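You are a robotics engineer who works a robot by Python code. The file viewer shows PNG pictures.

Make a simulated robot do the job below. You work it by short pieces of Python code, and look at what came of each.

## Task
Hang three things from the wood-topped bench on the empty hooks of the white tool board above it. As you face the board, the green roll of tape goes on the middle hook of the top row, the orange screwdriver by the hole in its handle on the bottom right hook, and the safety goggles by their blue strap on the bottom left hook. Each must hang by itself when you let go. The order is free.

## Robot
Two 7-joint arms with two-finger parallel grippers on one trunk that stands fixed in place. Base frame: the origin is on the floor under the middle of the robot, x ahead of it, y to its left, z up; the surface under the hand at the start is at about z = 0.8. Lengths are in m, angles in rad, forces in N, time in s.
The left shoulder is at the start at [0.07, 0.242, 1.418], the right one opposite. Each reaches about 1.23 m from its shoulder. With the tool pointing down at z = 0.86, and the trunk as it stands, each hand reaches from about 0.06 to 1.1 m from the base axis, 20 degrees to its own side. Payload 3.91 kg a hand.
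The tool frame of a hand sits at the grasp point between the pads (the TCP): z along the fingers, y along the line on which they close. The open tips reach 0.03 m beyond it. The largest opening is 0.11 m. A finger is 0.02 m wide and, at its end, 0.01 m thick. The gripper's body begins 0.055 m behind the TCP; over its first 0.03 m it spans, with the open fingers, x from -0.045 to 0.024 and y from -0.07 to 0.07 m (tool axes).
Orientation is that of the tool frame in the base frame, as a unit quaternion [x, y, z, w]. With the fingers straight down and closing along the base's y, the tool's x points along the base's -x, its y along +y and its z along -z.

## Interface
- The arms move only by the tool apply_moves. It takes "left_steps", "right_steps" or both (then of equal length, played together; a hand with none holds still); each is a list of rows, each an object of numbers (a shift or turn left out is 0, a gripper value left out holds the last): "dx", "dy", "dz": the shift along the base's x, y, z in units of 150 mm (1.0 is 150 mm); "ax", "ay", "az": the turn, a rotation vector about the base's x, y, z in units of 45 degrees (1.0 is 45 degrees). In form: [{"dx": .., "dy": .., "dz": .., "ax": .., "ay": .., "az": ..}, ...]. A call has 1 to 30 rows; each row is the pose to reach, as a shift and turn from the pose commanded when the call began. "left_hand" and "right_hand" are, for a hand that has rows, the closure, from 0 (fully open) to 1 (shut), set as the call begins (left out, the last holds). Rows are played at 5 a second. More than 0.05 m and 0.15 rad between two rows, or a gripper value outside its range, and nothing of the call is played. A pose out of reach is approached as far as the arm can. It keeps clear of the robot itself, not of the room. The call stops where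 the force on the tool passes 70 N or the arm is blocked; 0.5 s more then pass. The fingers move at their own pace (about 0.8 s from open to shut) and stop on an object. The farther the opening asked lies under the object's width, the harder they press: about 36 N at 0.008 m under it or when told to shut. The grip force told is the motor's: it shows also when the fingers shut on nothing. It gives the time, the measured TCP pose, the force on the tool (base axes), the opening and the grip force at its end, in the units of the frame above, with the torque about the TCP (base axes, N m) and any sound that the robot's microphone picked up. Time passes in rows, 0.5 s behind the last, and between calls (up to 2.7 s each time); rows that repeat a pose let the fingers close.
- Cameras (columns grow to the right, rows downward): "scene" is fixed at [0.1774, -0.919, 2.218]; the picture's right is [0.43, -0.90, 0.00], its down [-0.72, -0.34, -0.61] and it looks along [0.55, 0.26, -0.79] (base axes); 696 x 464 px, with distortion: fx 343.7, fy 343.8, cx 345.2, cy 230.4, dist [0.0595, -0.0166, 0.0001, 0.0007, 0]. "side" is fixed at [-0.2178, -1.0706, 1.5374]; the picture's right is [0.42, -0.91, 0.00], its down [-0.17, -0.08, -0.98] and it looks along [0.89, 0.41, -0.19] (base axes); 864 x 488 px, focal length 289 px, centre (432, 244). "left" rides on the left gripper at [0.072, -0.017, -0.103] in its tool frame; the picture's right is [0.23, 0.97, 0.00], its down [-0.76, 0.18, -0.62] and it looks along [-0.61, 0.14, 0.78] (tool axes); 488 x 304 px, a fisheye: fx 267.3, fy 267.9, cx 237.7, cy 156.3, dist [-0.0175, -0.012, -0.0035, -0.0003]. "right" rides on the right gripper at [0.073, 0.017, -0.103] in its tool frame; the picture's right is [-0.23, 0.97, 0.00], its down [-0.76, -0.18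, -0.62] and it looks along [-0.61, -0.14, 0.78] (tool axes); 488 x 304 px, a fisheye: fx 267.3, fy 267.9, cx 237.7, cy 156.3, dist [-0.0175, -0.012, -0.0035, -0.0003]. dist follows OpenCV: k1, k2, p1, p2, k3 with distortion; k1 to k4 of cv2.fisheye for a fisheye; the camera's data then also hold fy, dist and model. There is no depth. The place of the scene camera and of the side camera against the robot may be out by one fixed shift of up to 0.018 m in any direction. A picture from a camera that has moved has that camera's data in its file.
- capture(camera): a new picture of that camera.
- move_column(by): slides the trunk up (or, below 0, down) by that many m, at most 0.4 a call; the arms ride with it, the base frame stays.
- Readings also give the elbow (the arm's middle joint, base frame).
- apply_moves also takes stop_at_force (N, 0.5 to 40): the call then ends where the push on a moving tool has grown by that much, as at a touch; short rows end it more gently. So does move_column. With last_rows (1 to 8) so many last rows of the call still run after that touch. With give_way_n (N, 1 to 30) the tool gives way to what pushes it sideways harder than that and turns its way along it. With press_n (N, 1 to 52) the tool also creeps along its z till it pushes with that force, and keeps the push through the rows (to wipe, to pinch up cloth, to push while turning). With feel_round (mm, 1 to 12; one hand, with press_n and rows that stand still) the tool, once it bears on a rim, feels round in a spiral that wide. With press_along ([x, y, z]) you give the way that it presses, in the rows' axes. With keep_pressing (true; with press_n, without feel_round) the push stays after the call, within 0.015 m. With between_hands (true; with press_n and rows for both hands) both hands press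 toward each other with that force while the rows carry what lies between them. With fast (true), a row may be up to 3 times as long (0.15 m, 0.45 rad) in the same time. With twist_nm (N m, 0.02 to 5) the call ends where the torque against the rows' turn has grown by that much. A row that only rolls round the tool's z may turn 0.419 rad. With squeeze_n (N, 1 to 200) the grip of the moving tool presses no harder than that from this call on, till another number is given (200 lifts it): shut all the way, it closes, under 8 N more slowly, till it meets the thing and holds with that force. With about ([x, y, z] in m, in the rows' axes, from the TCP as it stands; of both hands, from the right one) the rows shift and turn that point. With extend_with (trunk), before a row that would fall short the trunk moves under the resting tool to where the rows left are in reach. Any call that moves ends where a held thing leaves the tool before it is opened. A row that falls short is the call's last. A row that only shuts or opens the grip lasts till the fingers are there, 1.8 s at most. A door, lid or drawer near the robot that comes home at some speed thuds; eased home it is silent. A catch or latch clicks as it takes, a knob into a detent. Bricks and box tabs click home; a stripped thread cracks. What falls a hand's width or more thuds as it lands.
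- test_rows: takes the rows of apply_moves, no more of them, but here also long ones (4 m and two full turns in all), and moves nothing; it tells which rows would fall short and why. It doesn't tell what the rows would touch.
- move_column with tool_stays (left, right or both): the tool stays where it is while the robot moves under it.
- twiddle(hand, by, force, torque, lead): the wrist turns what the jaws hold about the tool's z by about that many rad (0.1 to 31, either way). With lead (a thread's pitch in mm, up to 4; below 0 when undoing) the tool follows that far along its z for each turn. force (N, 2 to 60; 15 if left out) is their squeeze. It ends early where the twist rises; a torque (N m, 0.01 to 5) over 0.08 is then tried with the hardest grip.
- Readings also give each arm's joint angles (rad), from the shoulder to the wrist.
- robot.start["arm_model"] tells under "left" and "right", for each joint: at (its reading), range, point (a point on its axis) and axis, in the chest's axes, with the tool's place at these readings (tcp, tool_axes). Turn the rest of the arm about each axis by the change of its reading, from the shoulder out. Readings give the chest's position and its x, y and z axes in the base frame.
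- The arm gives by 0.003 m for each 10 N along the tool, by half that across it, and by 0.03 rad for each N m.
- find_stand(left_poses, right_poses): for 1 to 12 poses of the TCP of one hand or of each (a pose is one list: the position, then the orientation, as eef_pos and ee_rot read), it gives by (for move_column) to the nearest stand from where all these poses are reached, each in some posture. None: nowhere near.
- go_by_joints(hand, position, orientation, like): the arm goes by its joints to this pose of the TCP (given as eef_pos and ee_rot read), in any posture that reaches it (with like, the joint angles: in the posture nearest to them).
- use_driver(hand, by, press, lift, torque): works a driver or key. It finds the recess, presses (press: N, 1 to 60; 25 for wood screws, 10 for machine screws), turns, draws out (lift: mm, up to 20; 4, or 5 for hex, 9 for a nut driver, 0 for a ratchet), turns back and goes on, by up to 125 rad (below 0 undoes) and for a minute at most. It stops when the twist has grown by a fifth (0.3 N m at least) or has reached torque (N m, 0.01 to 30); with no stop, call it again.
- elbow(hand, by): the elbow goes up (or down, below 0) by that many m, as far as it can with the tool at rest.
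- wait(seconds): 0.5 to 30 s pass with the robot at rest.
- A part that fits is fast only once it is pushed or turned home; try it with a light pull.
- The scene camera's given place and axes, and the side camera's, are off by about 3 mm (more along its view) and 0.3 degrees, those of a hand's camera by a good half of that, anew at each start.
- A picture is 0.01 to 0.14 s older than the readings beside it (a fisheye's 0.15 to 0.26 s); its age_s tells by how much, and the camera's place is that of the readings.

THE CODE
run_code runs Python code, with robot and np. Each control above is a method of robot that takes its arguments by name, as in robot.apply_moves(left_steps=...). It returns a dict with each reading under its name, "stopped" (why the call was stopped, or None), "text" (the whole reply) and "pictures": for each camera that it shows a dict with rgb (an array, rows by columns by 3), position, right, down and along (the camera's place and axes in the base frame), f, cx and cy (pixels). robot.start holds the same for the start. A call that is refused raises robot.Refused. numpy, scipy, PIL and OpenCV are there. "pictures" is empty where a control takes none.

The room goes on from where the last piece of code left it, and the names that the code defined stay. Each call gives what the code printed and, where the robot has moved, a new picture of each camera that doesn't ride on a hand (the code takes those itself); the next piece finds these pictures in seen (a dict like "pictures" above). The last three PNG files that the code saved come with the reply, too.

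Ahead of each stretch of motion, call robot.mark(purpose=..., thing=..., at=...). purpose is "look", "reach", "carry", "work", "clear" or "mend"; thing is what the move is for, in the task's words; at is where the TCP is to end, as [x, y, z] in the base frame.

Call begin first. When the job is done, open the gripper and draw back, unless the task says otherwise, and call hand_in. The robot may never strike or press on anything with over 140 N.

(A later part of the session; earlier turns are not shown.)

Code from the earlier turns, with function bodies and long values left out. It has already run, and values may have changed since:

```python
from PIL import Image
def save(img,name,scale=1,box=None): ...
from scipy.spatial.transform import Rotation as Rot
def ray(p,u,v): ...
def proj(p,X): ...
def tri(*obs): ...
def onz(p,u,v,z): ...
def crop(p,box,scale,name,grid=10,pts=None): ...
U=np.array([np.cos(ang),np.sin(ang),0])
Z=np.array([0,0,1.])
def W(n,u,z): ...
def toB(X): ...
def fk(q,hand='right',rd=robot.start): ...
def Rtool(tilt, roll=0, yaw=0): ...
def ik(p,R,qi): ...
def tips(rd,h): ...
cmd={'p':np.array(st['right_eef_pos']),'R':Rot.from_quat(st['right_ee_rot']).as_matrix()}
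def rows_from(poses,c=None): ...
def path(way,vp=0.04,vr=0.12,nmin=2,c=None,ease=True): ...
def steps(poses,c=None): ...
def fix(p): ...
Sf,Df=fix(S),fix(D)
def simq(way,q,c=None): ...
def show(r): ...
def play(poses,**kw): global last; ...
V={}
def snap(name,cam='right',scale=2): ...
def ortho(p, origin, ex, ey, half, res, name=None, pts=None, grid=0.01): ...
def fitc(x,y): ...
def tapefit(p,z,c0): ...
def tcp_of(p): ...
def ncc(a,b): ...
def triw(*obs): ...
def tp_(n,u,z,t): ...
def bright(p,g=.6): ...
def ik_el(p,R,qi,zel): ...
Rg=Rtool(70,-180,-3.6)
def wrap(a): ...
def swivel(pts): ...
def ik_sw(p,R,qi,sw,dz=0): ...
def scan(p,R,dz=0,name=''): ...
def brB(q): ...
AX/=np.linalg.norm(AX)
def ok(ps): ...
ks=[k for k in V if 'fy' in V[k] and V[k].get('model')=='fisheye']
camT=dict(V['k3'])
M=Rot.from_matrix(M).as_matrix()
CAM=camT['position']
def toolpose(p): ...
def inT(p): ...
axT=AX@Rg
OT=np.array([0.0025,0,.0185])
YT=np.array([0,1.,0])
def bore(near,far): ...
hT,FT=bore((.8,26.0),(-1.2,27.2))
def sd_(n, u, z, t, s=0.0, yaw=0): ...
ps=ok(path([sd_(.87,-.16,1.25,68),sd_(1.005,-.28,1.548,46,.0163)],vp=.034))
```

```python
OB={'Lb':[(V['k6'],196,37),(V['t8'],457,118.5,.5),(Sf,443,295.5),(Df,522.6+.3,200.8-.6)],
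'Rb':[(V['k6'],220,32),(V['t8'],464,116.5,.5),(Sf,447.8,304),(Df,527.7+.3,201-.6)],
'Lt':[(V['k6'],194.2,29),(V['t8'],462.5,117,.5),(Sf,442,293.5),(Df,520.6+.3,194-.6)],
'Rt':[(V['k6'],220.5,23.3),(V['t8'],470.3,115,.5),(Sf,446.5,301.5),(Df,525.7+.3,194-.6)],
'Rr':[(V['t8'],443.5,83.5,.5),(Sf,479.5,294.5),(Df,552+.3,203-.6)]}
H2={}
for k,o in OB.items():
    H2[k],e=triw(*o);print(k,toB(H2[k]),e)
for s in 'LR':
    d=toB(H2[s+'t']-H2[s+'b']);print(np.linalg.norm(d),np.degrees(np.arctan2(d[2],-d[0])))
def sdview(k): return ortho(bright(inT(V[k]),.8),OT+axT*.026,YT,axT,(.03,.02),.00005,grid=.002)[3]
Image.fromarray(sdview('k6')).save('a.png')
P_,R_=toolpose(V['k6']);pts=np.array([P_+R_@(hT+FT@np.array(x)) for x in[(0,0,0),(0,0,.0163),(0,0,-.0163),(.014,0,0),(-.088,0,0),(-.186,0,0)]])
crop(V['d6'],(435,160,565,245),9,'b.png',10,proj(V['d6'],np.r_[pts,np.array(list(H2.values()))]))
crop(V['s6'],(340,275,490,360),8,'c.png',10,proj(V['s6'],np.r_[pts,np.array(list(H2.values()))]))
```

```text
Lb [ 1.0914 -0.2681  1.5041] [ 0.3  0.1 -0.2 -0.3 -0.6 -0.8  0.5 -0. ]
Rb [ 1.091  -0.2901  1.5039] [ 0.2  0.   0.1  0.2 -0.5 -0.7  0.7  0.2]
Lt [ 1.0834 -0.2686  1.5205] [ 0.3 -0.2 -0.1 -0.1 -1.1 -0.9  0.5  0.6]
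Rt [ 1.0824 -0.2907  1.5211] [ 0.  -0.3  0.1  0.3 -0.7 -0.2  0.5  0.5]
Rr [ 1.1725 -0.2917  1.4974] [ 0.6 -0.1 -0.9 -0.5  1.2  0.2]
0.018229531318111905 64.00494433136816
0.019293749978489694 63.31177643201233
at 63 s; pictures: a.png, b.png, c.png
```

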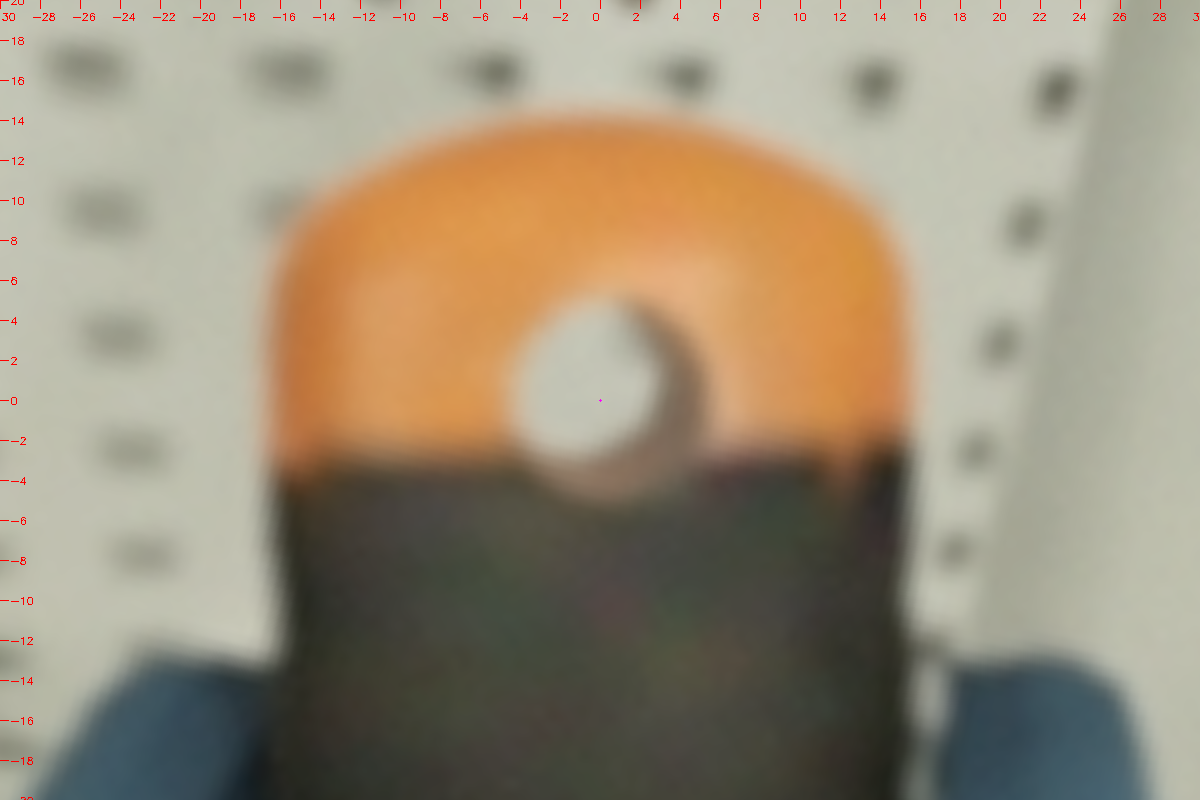

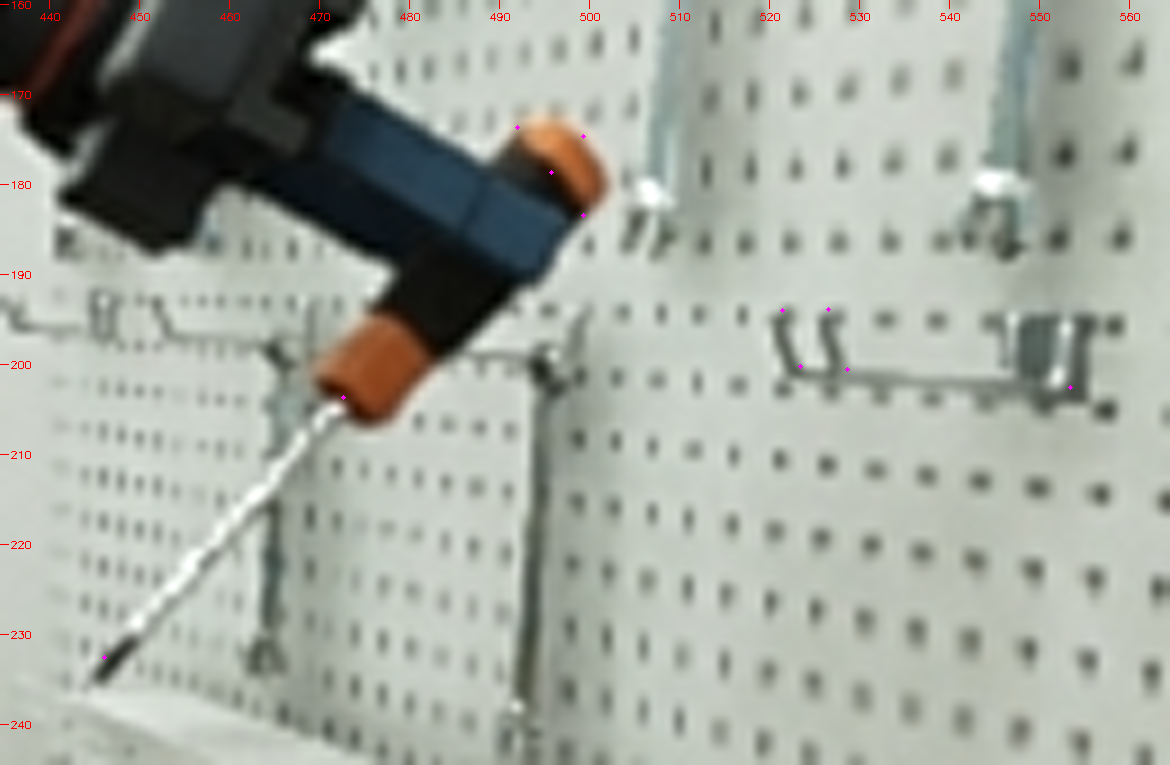

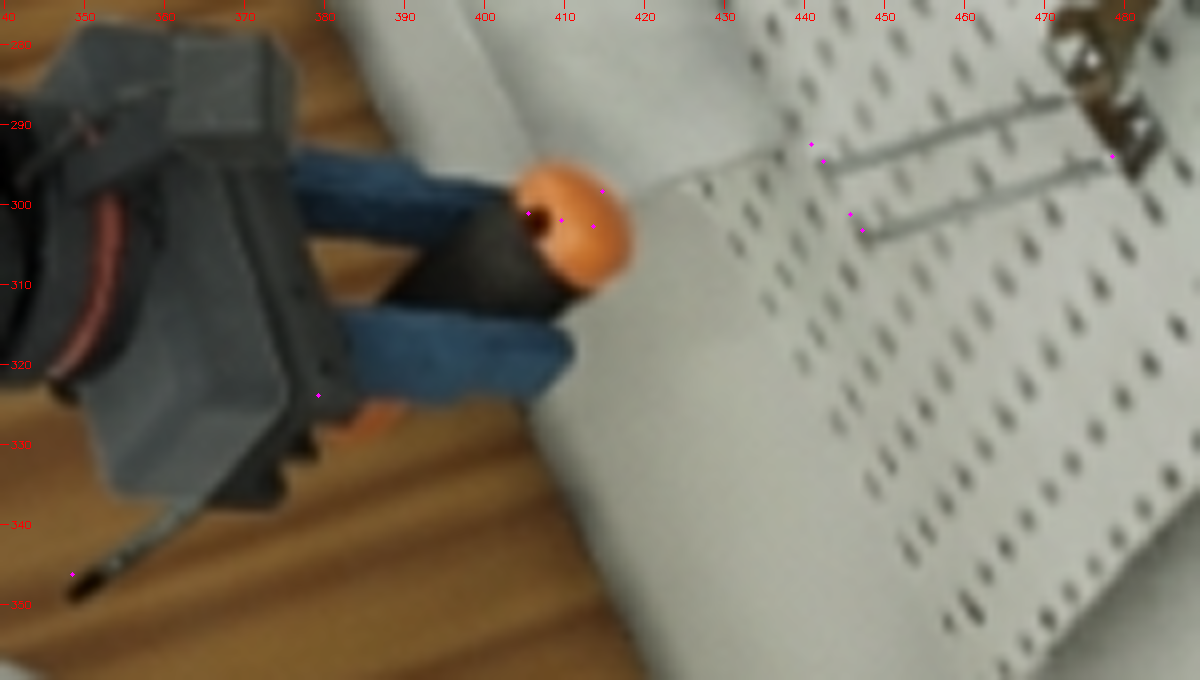

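```python
hT,FT=bore((.5,26.1),(-.95,26.9))
tipR=np.array([1.082,-.2906,1.5218])
ps=ok(path([sd_(*tipR,55,.0163+.022),sd_(*tipR,56,.0163+.009)],vp=.016,vr=.05))
print(robot.test_rows(right_steps=rows_from(ps+[sd_(1.091,-.29,1.504,50,.0163),sd_(1.091,-.29,1.504,30,0),sd_(1.13,-.29,1.5,4,0)]))['text'])
r=play(ps)
def look(n):
    snap('k'+n,scale=0);snap('s'+n,'scene',0);snap('d'+n,'side',0)
    P_,R_=toolpose(V['k'+n])
    print('far mouth',toB(P_+R_@(hT+.0163*FT[:,2])),'bore',toB(R_@FT[:,2]))
    for k in('Rt','Rb','Lt'): print(k,'in bore frame (up,right,along) mm',(((H2[k]-P_)@R_-hT)@FT*1000).round(1))
    crop(V['k'+n],(165,10,285,110),10,'a.png',10,proj(V['k'+n],np.array(list(H2.values()))))
    crop(V['d'+n],(480,160,565,225),12,'b.png',10)
    crop(V['s'+n],(410,275,490,330),12,'c.png',10)
look('7')
```

```text
(7, np.float64(0.016744416695317357), 0.03408001523932351) every row is in reach
every row is in reach
t 64.5 stopped None pos [ 1.0308 -0.2884  1.5376] err mm [ 1.1 -0.3  0. ] rot err [-0.0003 -0.0037  0.0032]
  F [ 0.4 -0.3 -0.6] T [-0.01 -0.03  0.03] w 0.0328 g 35.7 q [-0.23, 1.337, 0.967, 1.806, 0.719, -1.679, -2.632] elbow [ 0.59 -0.51  1.32] chest [0.0116, -0.009, 1.4195]
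  > right joints allow a turn about the tool's z of: [6.283, -0.349]
k7 cam in tool [ 0.0713  0.0167 -0.1032] [-0.6062 -0.143   0.7823] [-0.2268  0.9739  0.0021]
far mouth [ 1.078  -0.2905  1.5279] bore [ 0.5626  0.0037 -0.8267]
Rt in bore frame (up,right,along) mm [-0.2  0.2 24.3]
Rb in bore frame (up,right,along) mm [-2.7 -0.4 43.4]
Lt in bore frame (up,right,along) mm [  0.4 -21.9  25.5]
at 65 s; pictures: scene, side, a.png, b.png, c.png
```

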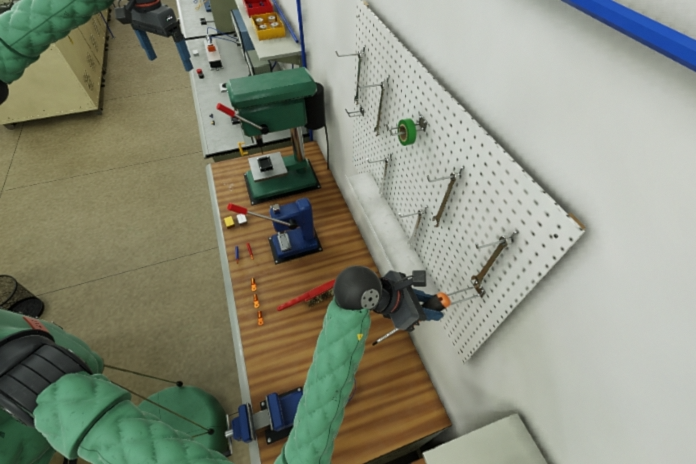

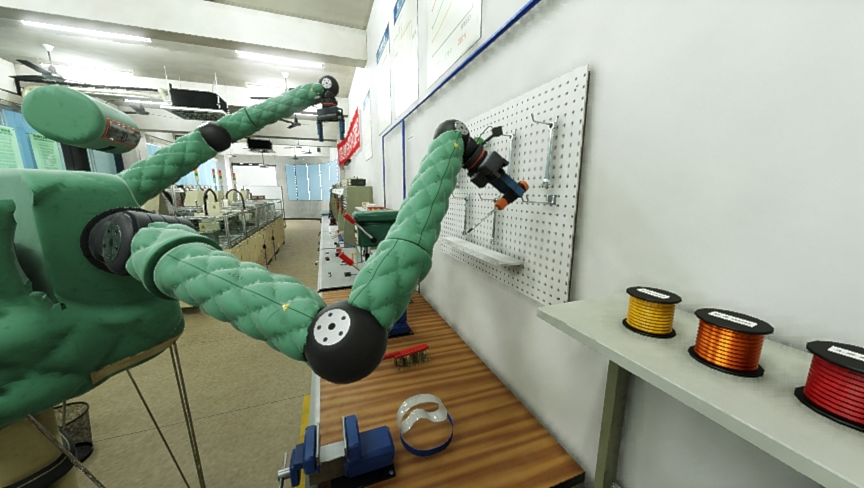

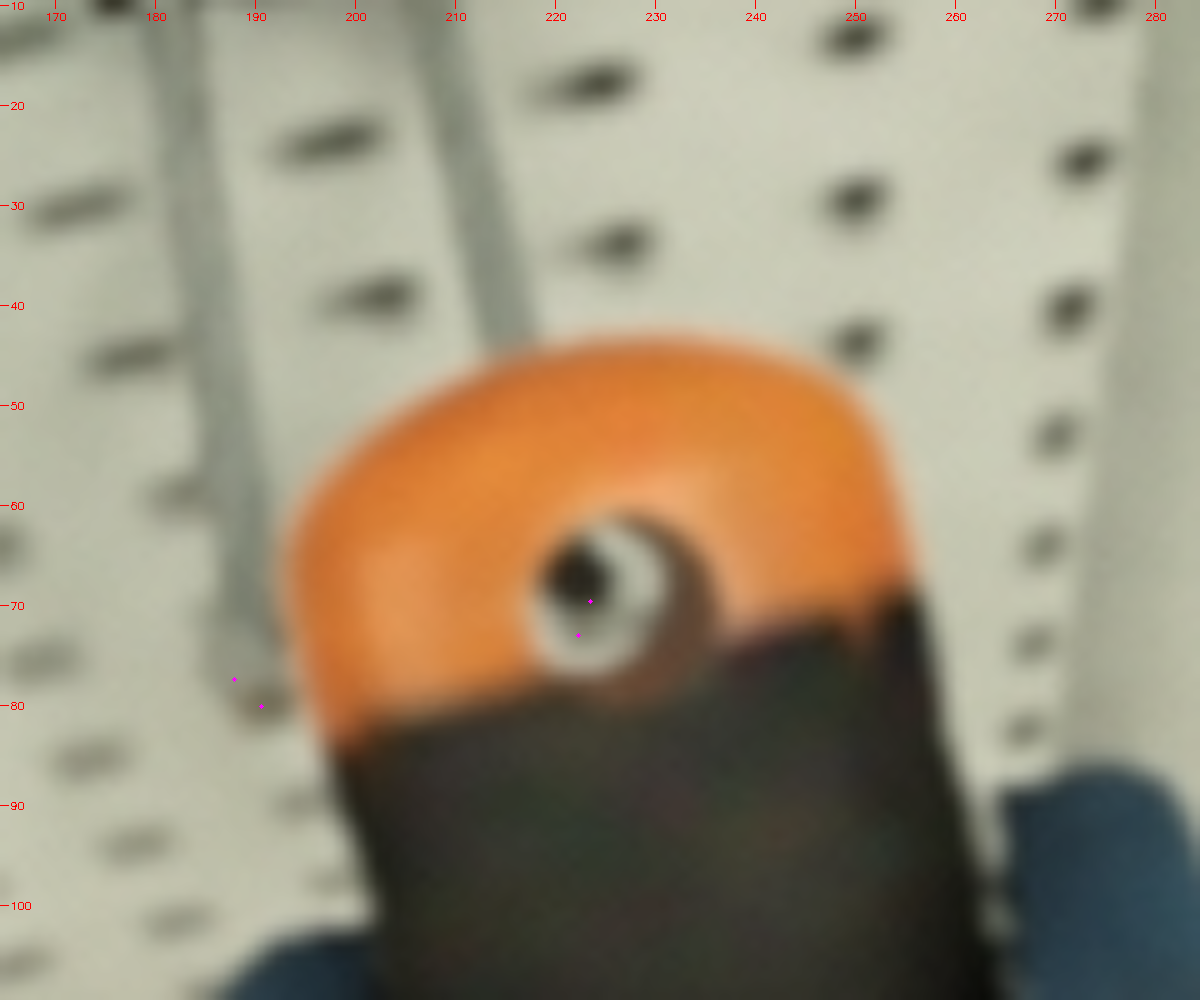

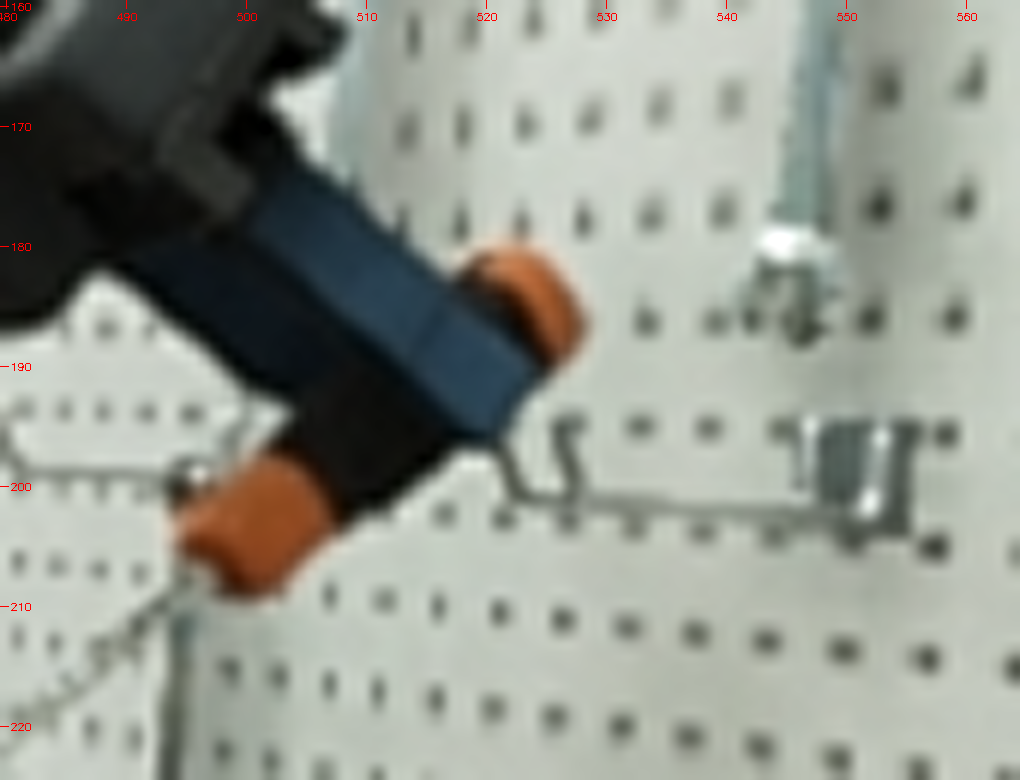

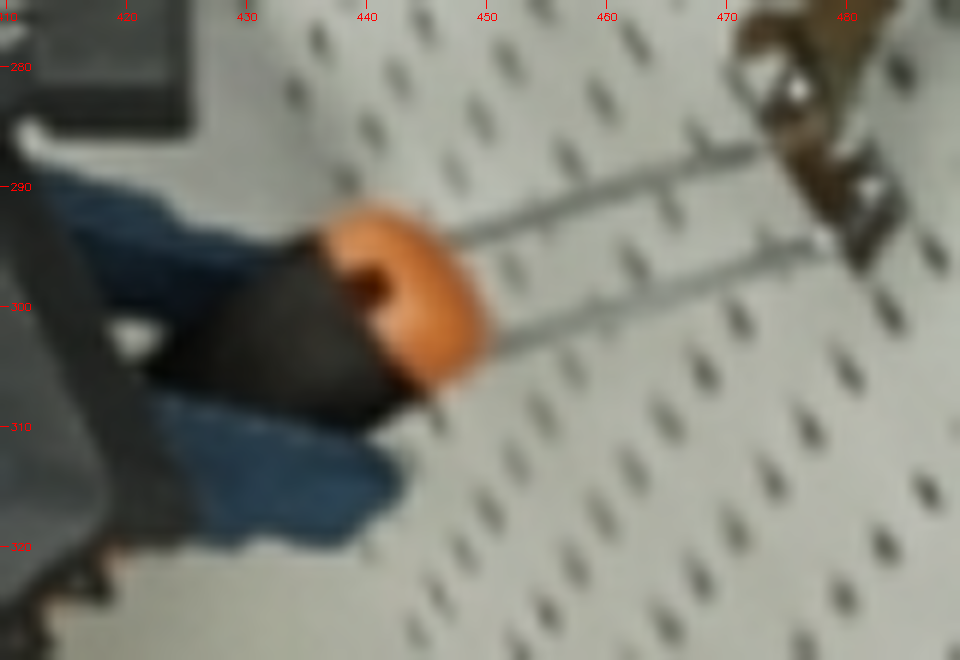

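```python
for k,uv in(('Rt',(222.2,67.3)),('Lb',(190.5,79))):
    H2[k],e=triw(*OB[k],(V['k7'],*uv,2));print(k,toB(H2[k]),e)
H2['Rb'],e=triw(*OB['Rb'],(V['k7'],222.3,71.5,2));print(toB(H2['Rb']),e)
P_,R_=toolpose(V['k7'])
# offset between the commanded and the seen place of the hole
off=(cmd['p']+cmd['R']@hT)-(P_+R_@hT);print(toB(off))
def at(X,up,al,t,right=0):
    # pose with world point X at (up,right,along) mm in the bore frame, bore tilted t
    R=Rtool(t,-180)@FT.T;return (X+off-R@(hT+FT@np.array([up,right,al])/1000),R)
ps=ok(path([at(H2['Rt'],0.2,18,57),at(H2['Rt'],0.7,10,57),at(H2['Rt'],1.2,2,57)],vp=.003))
r=play(ps,stop_at_force=3)
look('8')
```

```text
Rt [ 1.0845 -0.2903  1.5205] [-0.8 -1.1 -0.3 -0.1 -0.  -0.5  1.1  0.8  0.3  0.4]
Lb [ 1.0925 -0.2681  1.5038] [ 0.2 -0.3 -0.4 -0.5 -0.2 -0.8  0.8  0.1  0.   0.2]
[ 1.0924 -0.2903  1.5036] [ 0.2 -0.6 -0.  -0.1  0.  -0.8  1.1  0.3 -0.   0.4]
[-0.001  -0.      0.0014]
(10, np.float64(0.0029789263070393347), 0.006712742040921974) every row is in reach
t 66.9 stopped None pos [ 1.0434 -0.2873  1.518 ] err mm [ 0.2  0.6 -0.4] rot err [-0.0018 -0.001  -0.0002]
  F [-0.1  0.  -0.3] T [-0.   -0.03 -0.03] w 0.0328 g 36.1 q [-0.239, 1.337, 0.939, 1.782, 0.723, -1.655, -2.628] elbow [ 0.59 -0.5   1.32] chest [0.0116, -0.0089, 1.4195]
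  > right joints allow a turn about the tool's z of: [6.283, -0.349]
k8 cam in tool [ 0.0724  0.0179 -0.1034] [-0.6071 -0.1437  0.7815] [-0.2268  0.9739  0.0028]
far mouth [ 1.0907 -0.2905  1.5083] bore [ 0.5448  0.0015 -0.8386]
Rt in bore frame (up,right,along) mm [ 1.5 -0.2  2.7]
Rb in bore frame (up,right,along) mm [-1.2 -0.3 21.2]
Lt in bore frame (up,right,along) mm [  0.6 -22.    2.1]
at 67 s; pictures: scene, side, a.png, b.png, c.png
```

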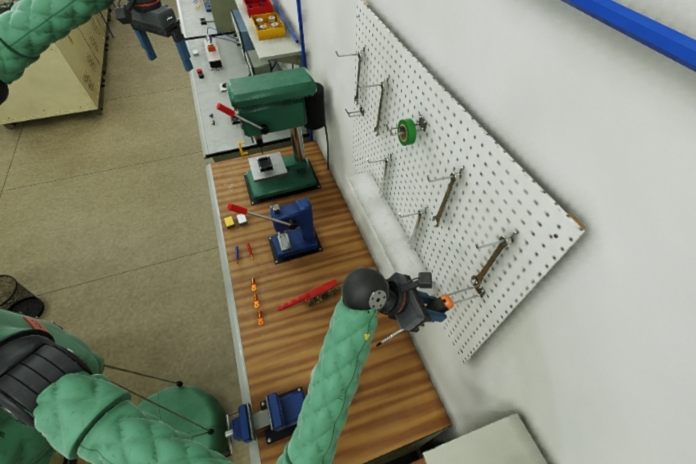

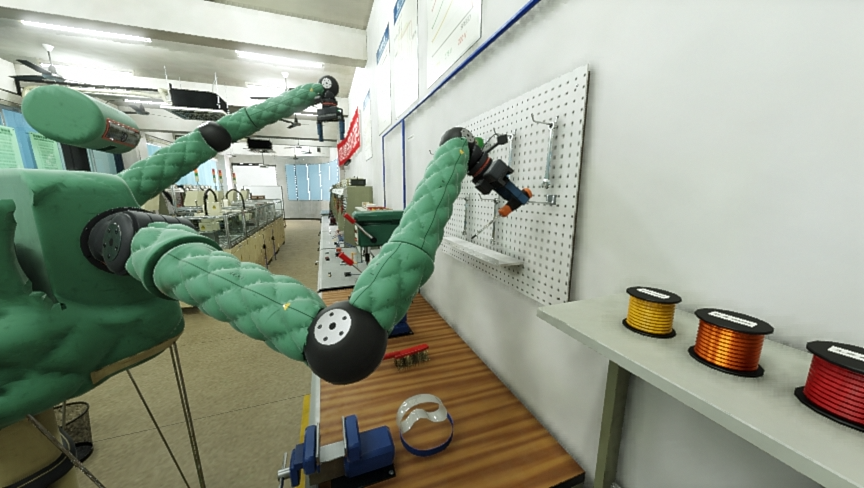

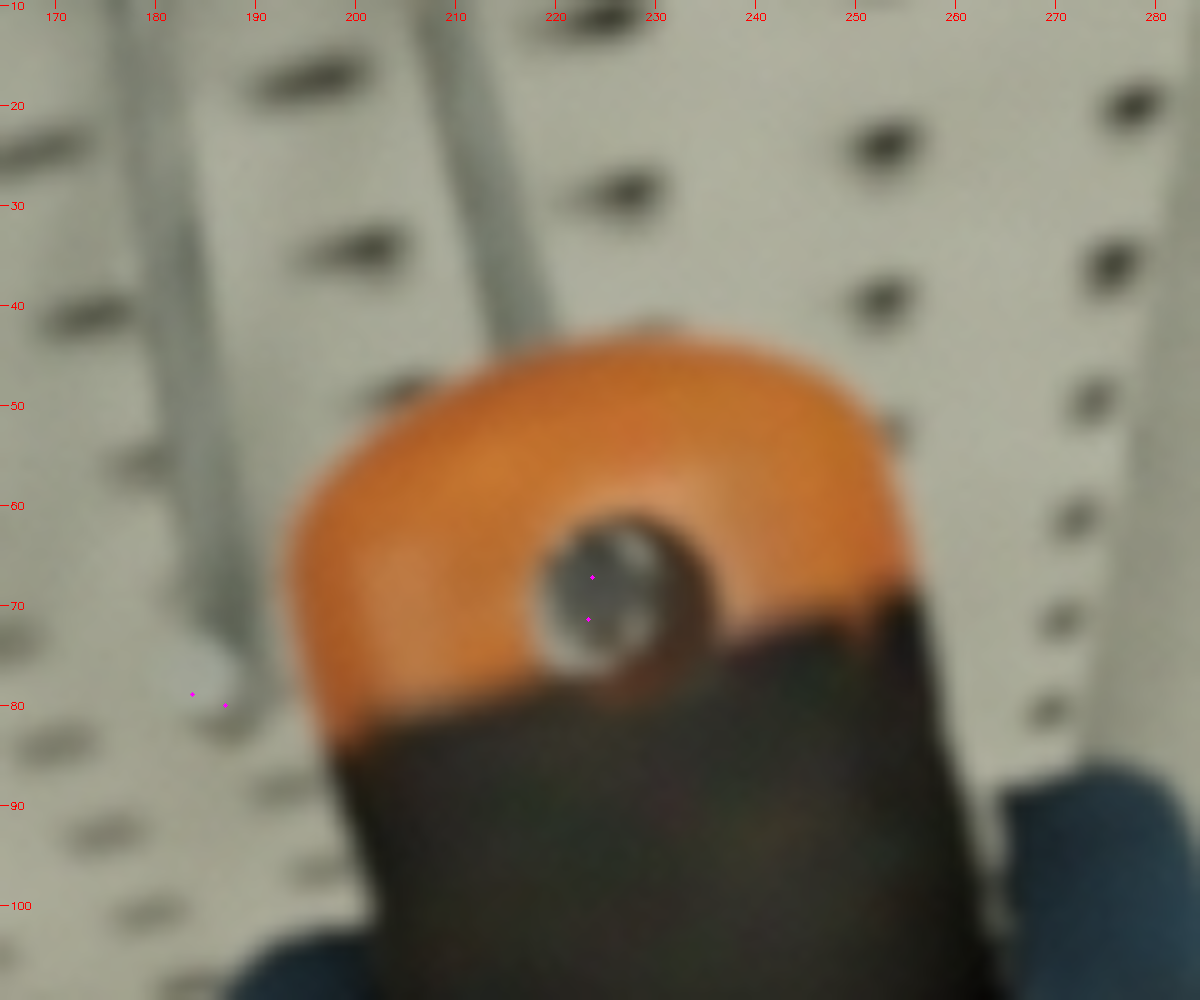

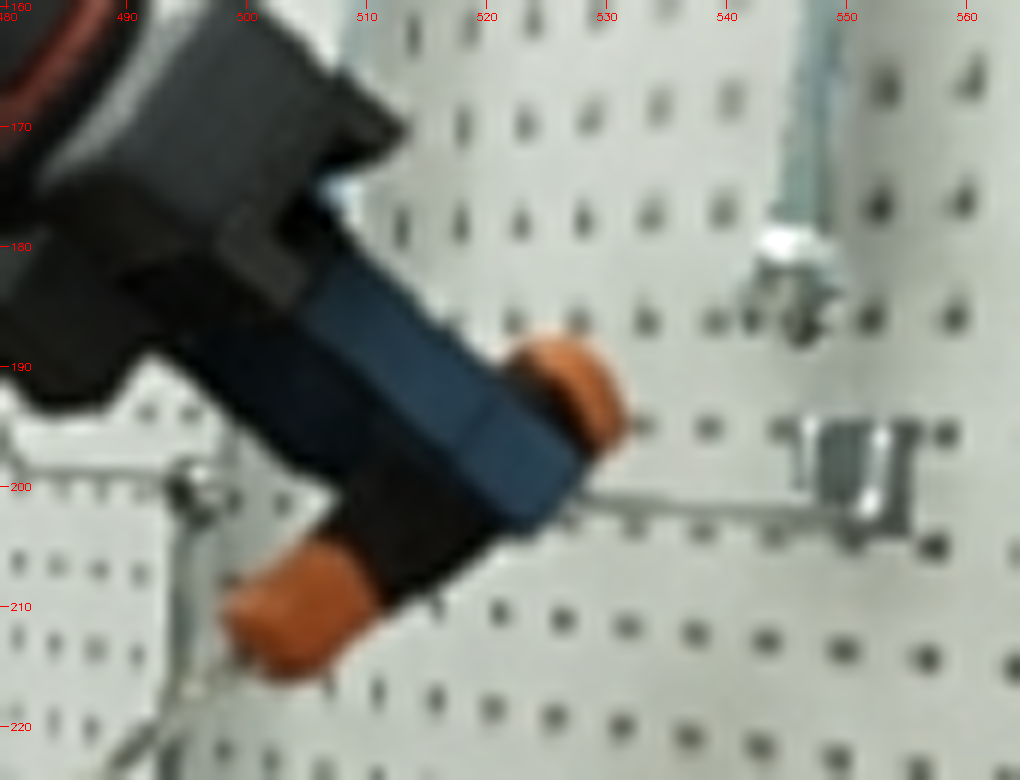

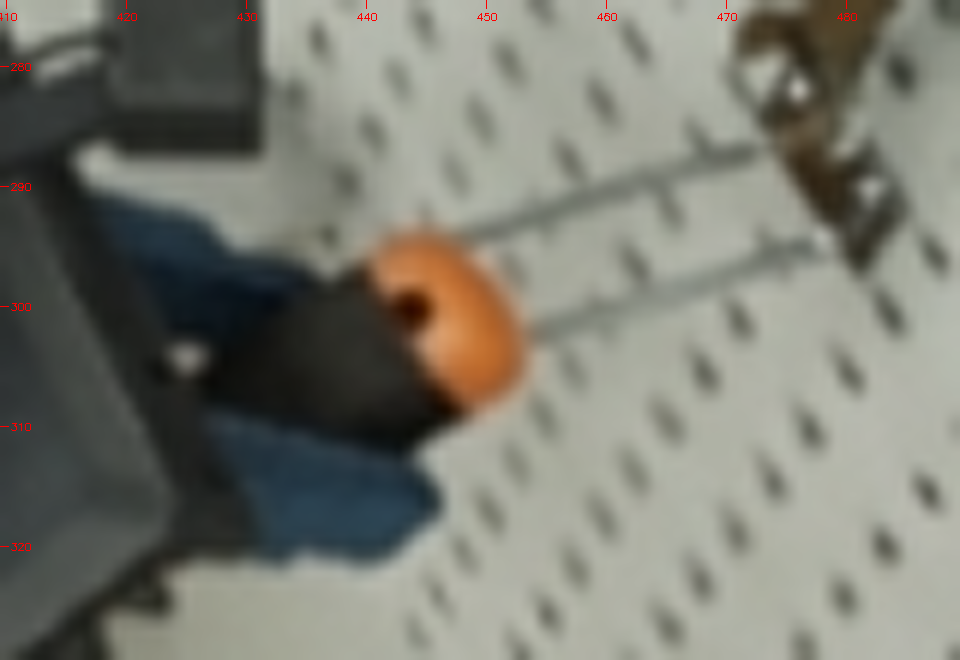

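```python
def best(s,h=16.,L=20.,A=65.,Bk=4.):
    out=[]
    for t in np.arange(4,60.1,.25):
        ph=np.deg2rad(A-t);ps_=np.deg2rad(t-Bk)
        if s-L*np.cos(ph)>-h: r1=L*np.sin(ph)
        else: r1=max(0,(s+h)*np.tan(ph)+2/np.cos(ph)-2)
        r2=max(0,(h-s)*np.tan(ps_)+2/np.cos(ps_)-2)
        out.append((max(r1,r2),t))
    m,t=min(out);return -m/2,t,m-5
for s in(16,14,12,10,8,6,4,2,0,-4,-8,-12,-16): print(s,np.round(best(s),1))
ps=[at(H2['Rb'],-1.7,18.5,55.5)]+[at(H2['Rb'],best(s)[0],s,best(s)[1]) for s in(16,14.5,13,12,11,10,9,8,7,6)]
r=play(ok(ps),stop_at_force=5)
look('9')
```

```text
16 [-0.9 60.  -3.3]
14 [-1.8 54.8 -1.4]
12 [-2.5 50.2  0.1]
10 [-3.1 46.8  1.3]
8 [-3.6 43.8  2.3]
6 [-4.1 41.2  3.1]
4 [-4.4 39.   3.8]
2 [-4.7 36.8  4.5]
0 [-4.9 34.5  4.7]
-4 [-4.7 28.5  4.4]
-8 [-4.1 22.2  3.1]
-12 [-2.9 15.5  0.8]
-16 [-0.9  7.  -3.2]
(11, np.float64(0.004121130989127383), 0.07853981633974473) every row is in reach
t 69.1 stopped stopped in row 8 (right hand): the force on the tool changed by as much as was asked; the commanded pose now lies on the row's line, as far along as the tool got pos [ 1.0476 -0.2878  1.505 ] err mm [-6.4 -0.   7.7] rot err [-0.0024  0.1082 -0.0012]
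  F [-3.9  1.5  0.6] T [-0.03  0.2   0.03] w 0.0328 g 36.2 q [-0.246, 1.265, 0.935, 1.838, 0.59, -1.517, -2.601] elbow [ 0.58 -0.51  1.28] chest [0.0095, -0.007, 1.4191]
  > right joints allow a turn about the tool's z of: [6.283, -0.524]
  > stopped in row 8 (right hand): the force on the tool changed by as much as was asked; the commanded pose now lies on the row's line, as far along as the tool got
k9 cam in tool [ 0.0742  0.0154 -0.1028] [-0.6086 -0.1419  0.7807] [-0.2279  0.9736 -0.0006]
far mouth [ 1.0973 -0.289   1.504 ] bore [ 0.6744 -0.0019 -0.7383]
Rt in bore frame (up,right,along) mm [ 1.7  1.4 -4.4]
Rb in bore frame (up,right,along) mm [-3.9  1.3 13.4]
Lt in bore frame (up,right,along) mm [  0.9 -20.4  -5.2]
at 69 s; pictures: scene, side, a.png, b.png, c.png
```

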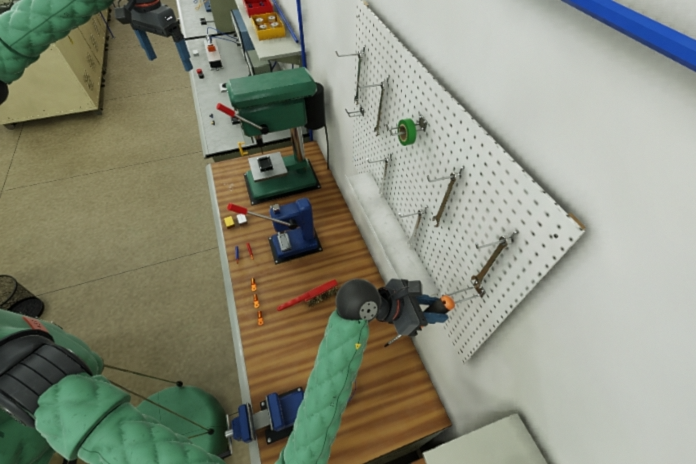

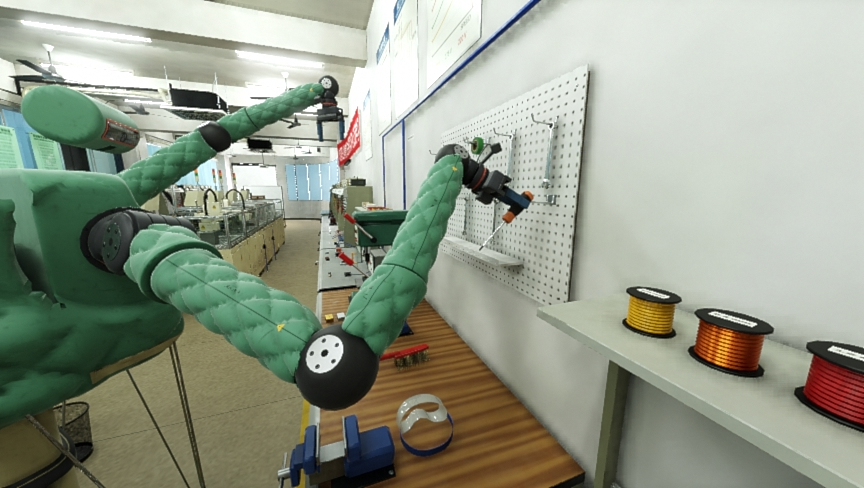

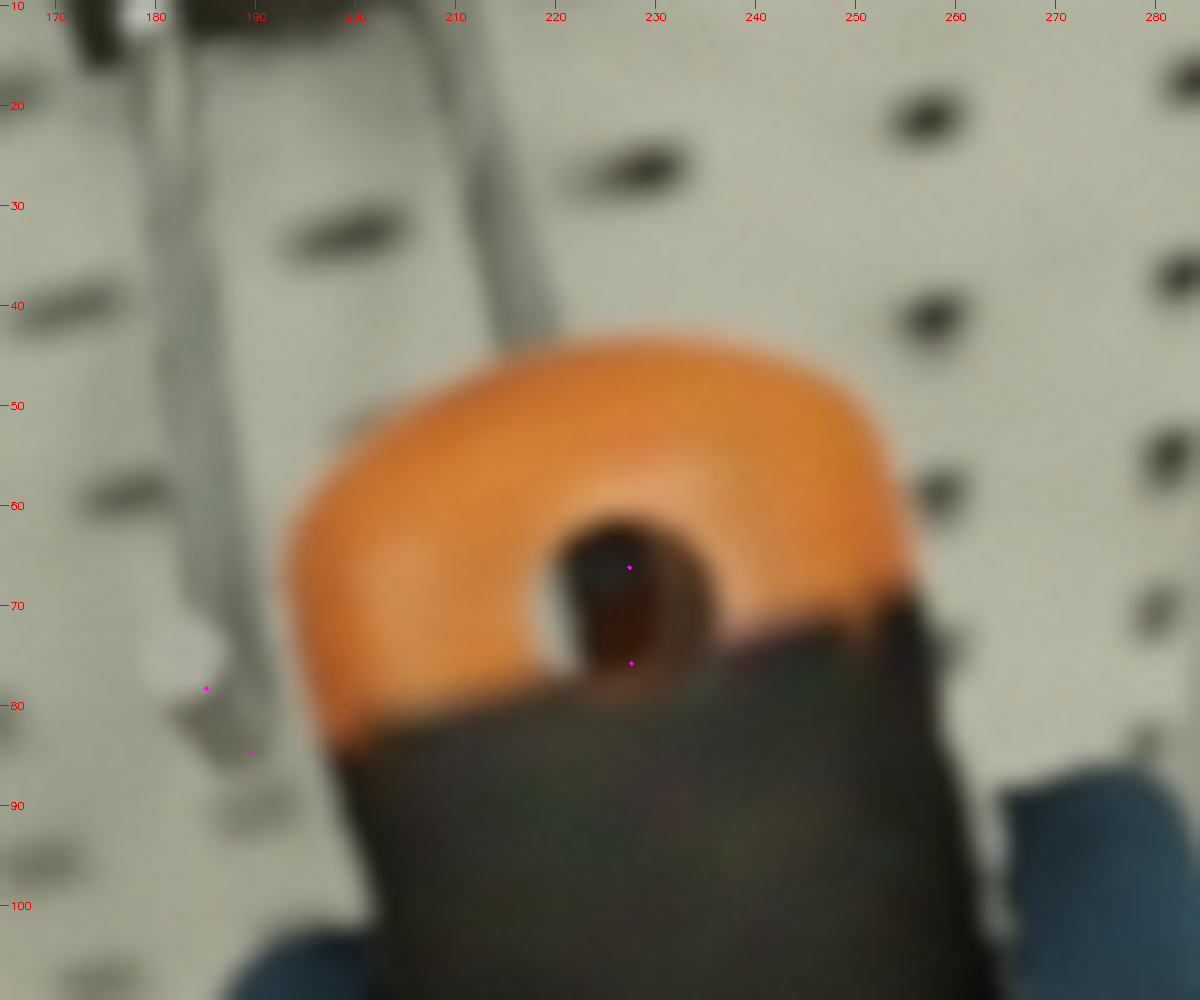

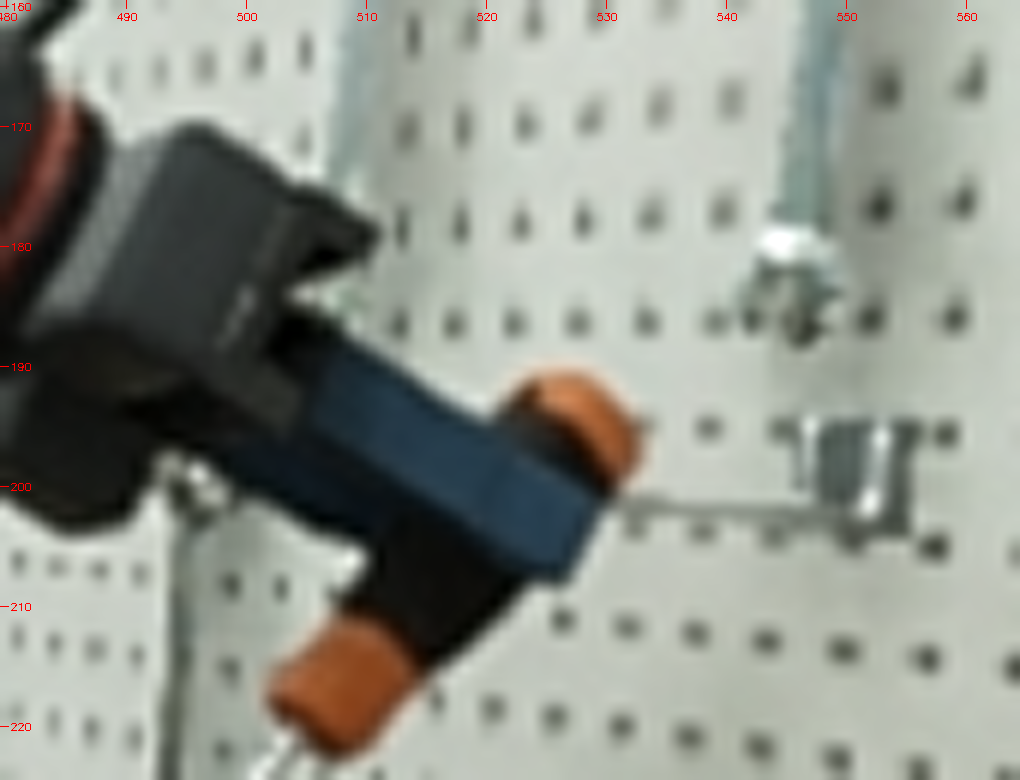

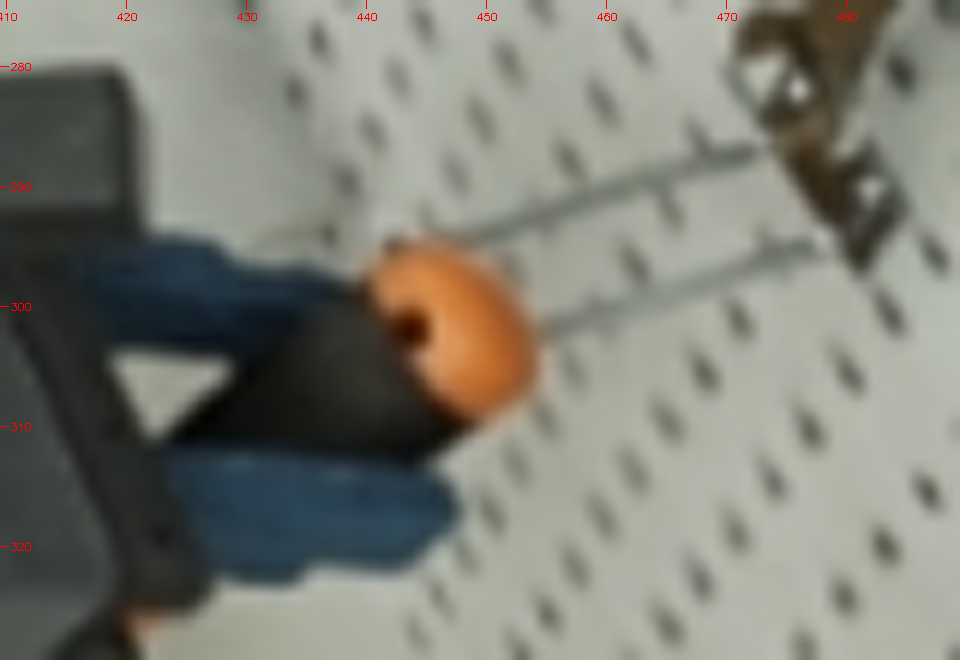

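```python
def rel(dt,along,up=0,right=0,piv=(0,0,4),c=None):
    # turn by dt degrees (plus = steeper) about a point of the bore (mm), then shift (mm) in the turned bore frame
    c=c or cmd
    pv=hT+FT@np.array(piv)/1000;X=c['p']+c['R']@pv
    R=Rot.from_rotvec(U*np.deg2rad(dt)).as_matrix()@c['R']
    return (X-R@pv+R@FT@np.array([up,right,along])/1000,R)
def wrench(r,k):
    P_,R_=toolpose(V[k]);F=np.array(r['right_ft_force'])+Z*.7;Tq=np.array(r['right_torque'])+U*.025
    X=R_@(hT+FT@np.array([0,0,.004]));print('force (up,right,along)',(F@R_@FT).round(1),'couple about u',round((Tq-np.cross(X,F))@U,3))
ps=[rel(2,0,-.3,.3)]+[rel(2,a,-.3,.4) for a in np.arange(.8,10,.8)]
r=play(ok(ps),stop_at_force=5)
look('10');wrench(r,'k10')
```

```text
(13, np.float64(0.001320752298168123), 0.034906585039886605) every row is in reach
t 70.8 stopped stopped in row 6 (right hand): the force on the tool changed by as much as was asked; the commanded pose now lies on the row's line, as far along as the tool got pos [ 1.0486 -0.2867  1.5059] err mm [-4.8  1.5  7. ] rot err [ 0.0073 -0.0128  0.0072]
  F [-1.6  1.5  1.3] T [ 0.01 -0.02  0.06] w 0.0328 g 35.9 q [-0.243, 1.272, 0.935, 1.831, 0.611, -1.532, -2.606] elbow [ 0.58 -0.51  1.29] chest [0.0097, -0.0073, 1.4191]
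  > right joints allow a turn about the tool's z of: [6.283, -0.524]
  > stopped in row 6 (right hand): the force on the tool changed by as much as was asked; the commanded pose now lies on the row's line, as far along as the tool got
k10 cam in tool [ 0.0732  0.0184 -0.1043] [-0.6073 -0.1388  0.7822] [-0.2274  0.9738 -0.0037]
far mouth [ 1.0964 -0.2909  1.5044] bore [ 0.6593  0.0047 -0.7519]
Rt in bore frame (up,right,along) mm [ 1.8 -0.6 -3.6]
Rb in bore frame (up,right,along) mm [-3.5 -0.6 14.3]
Lt in bore frame (up,right,along) mm [  1.  -22.4  -4.3]
force (up,right,along) [ 0.1 -1.5 -2.6] couple about u 0.095
at 71 s; pictures: scene, side, a.png, b.png, c.png
```

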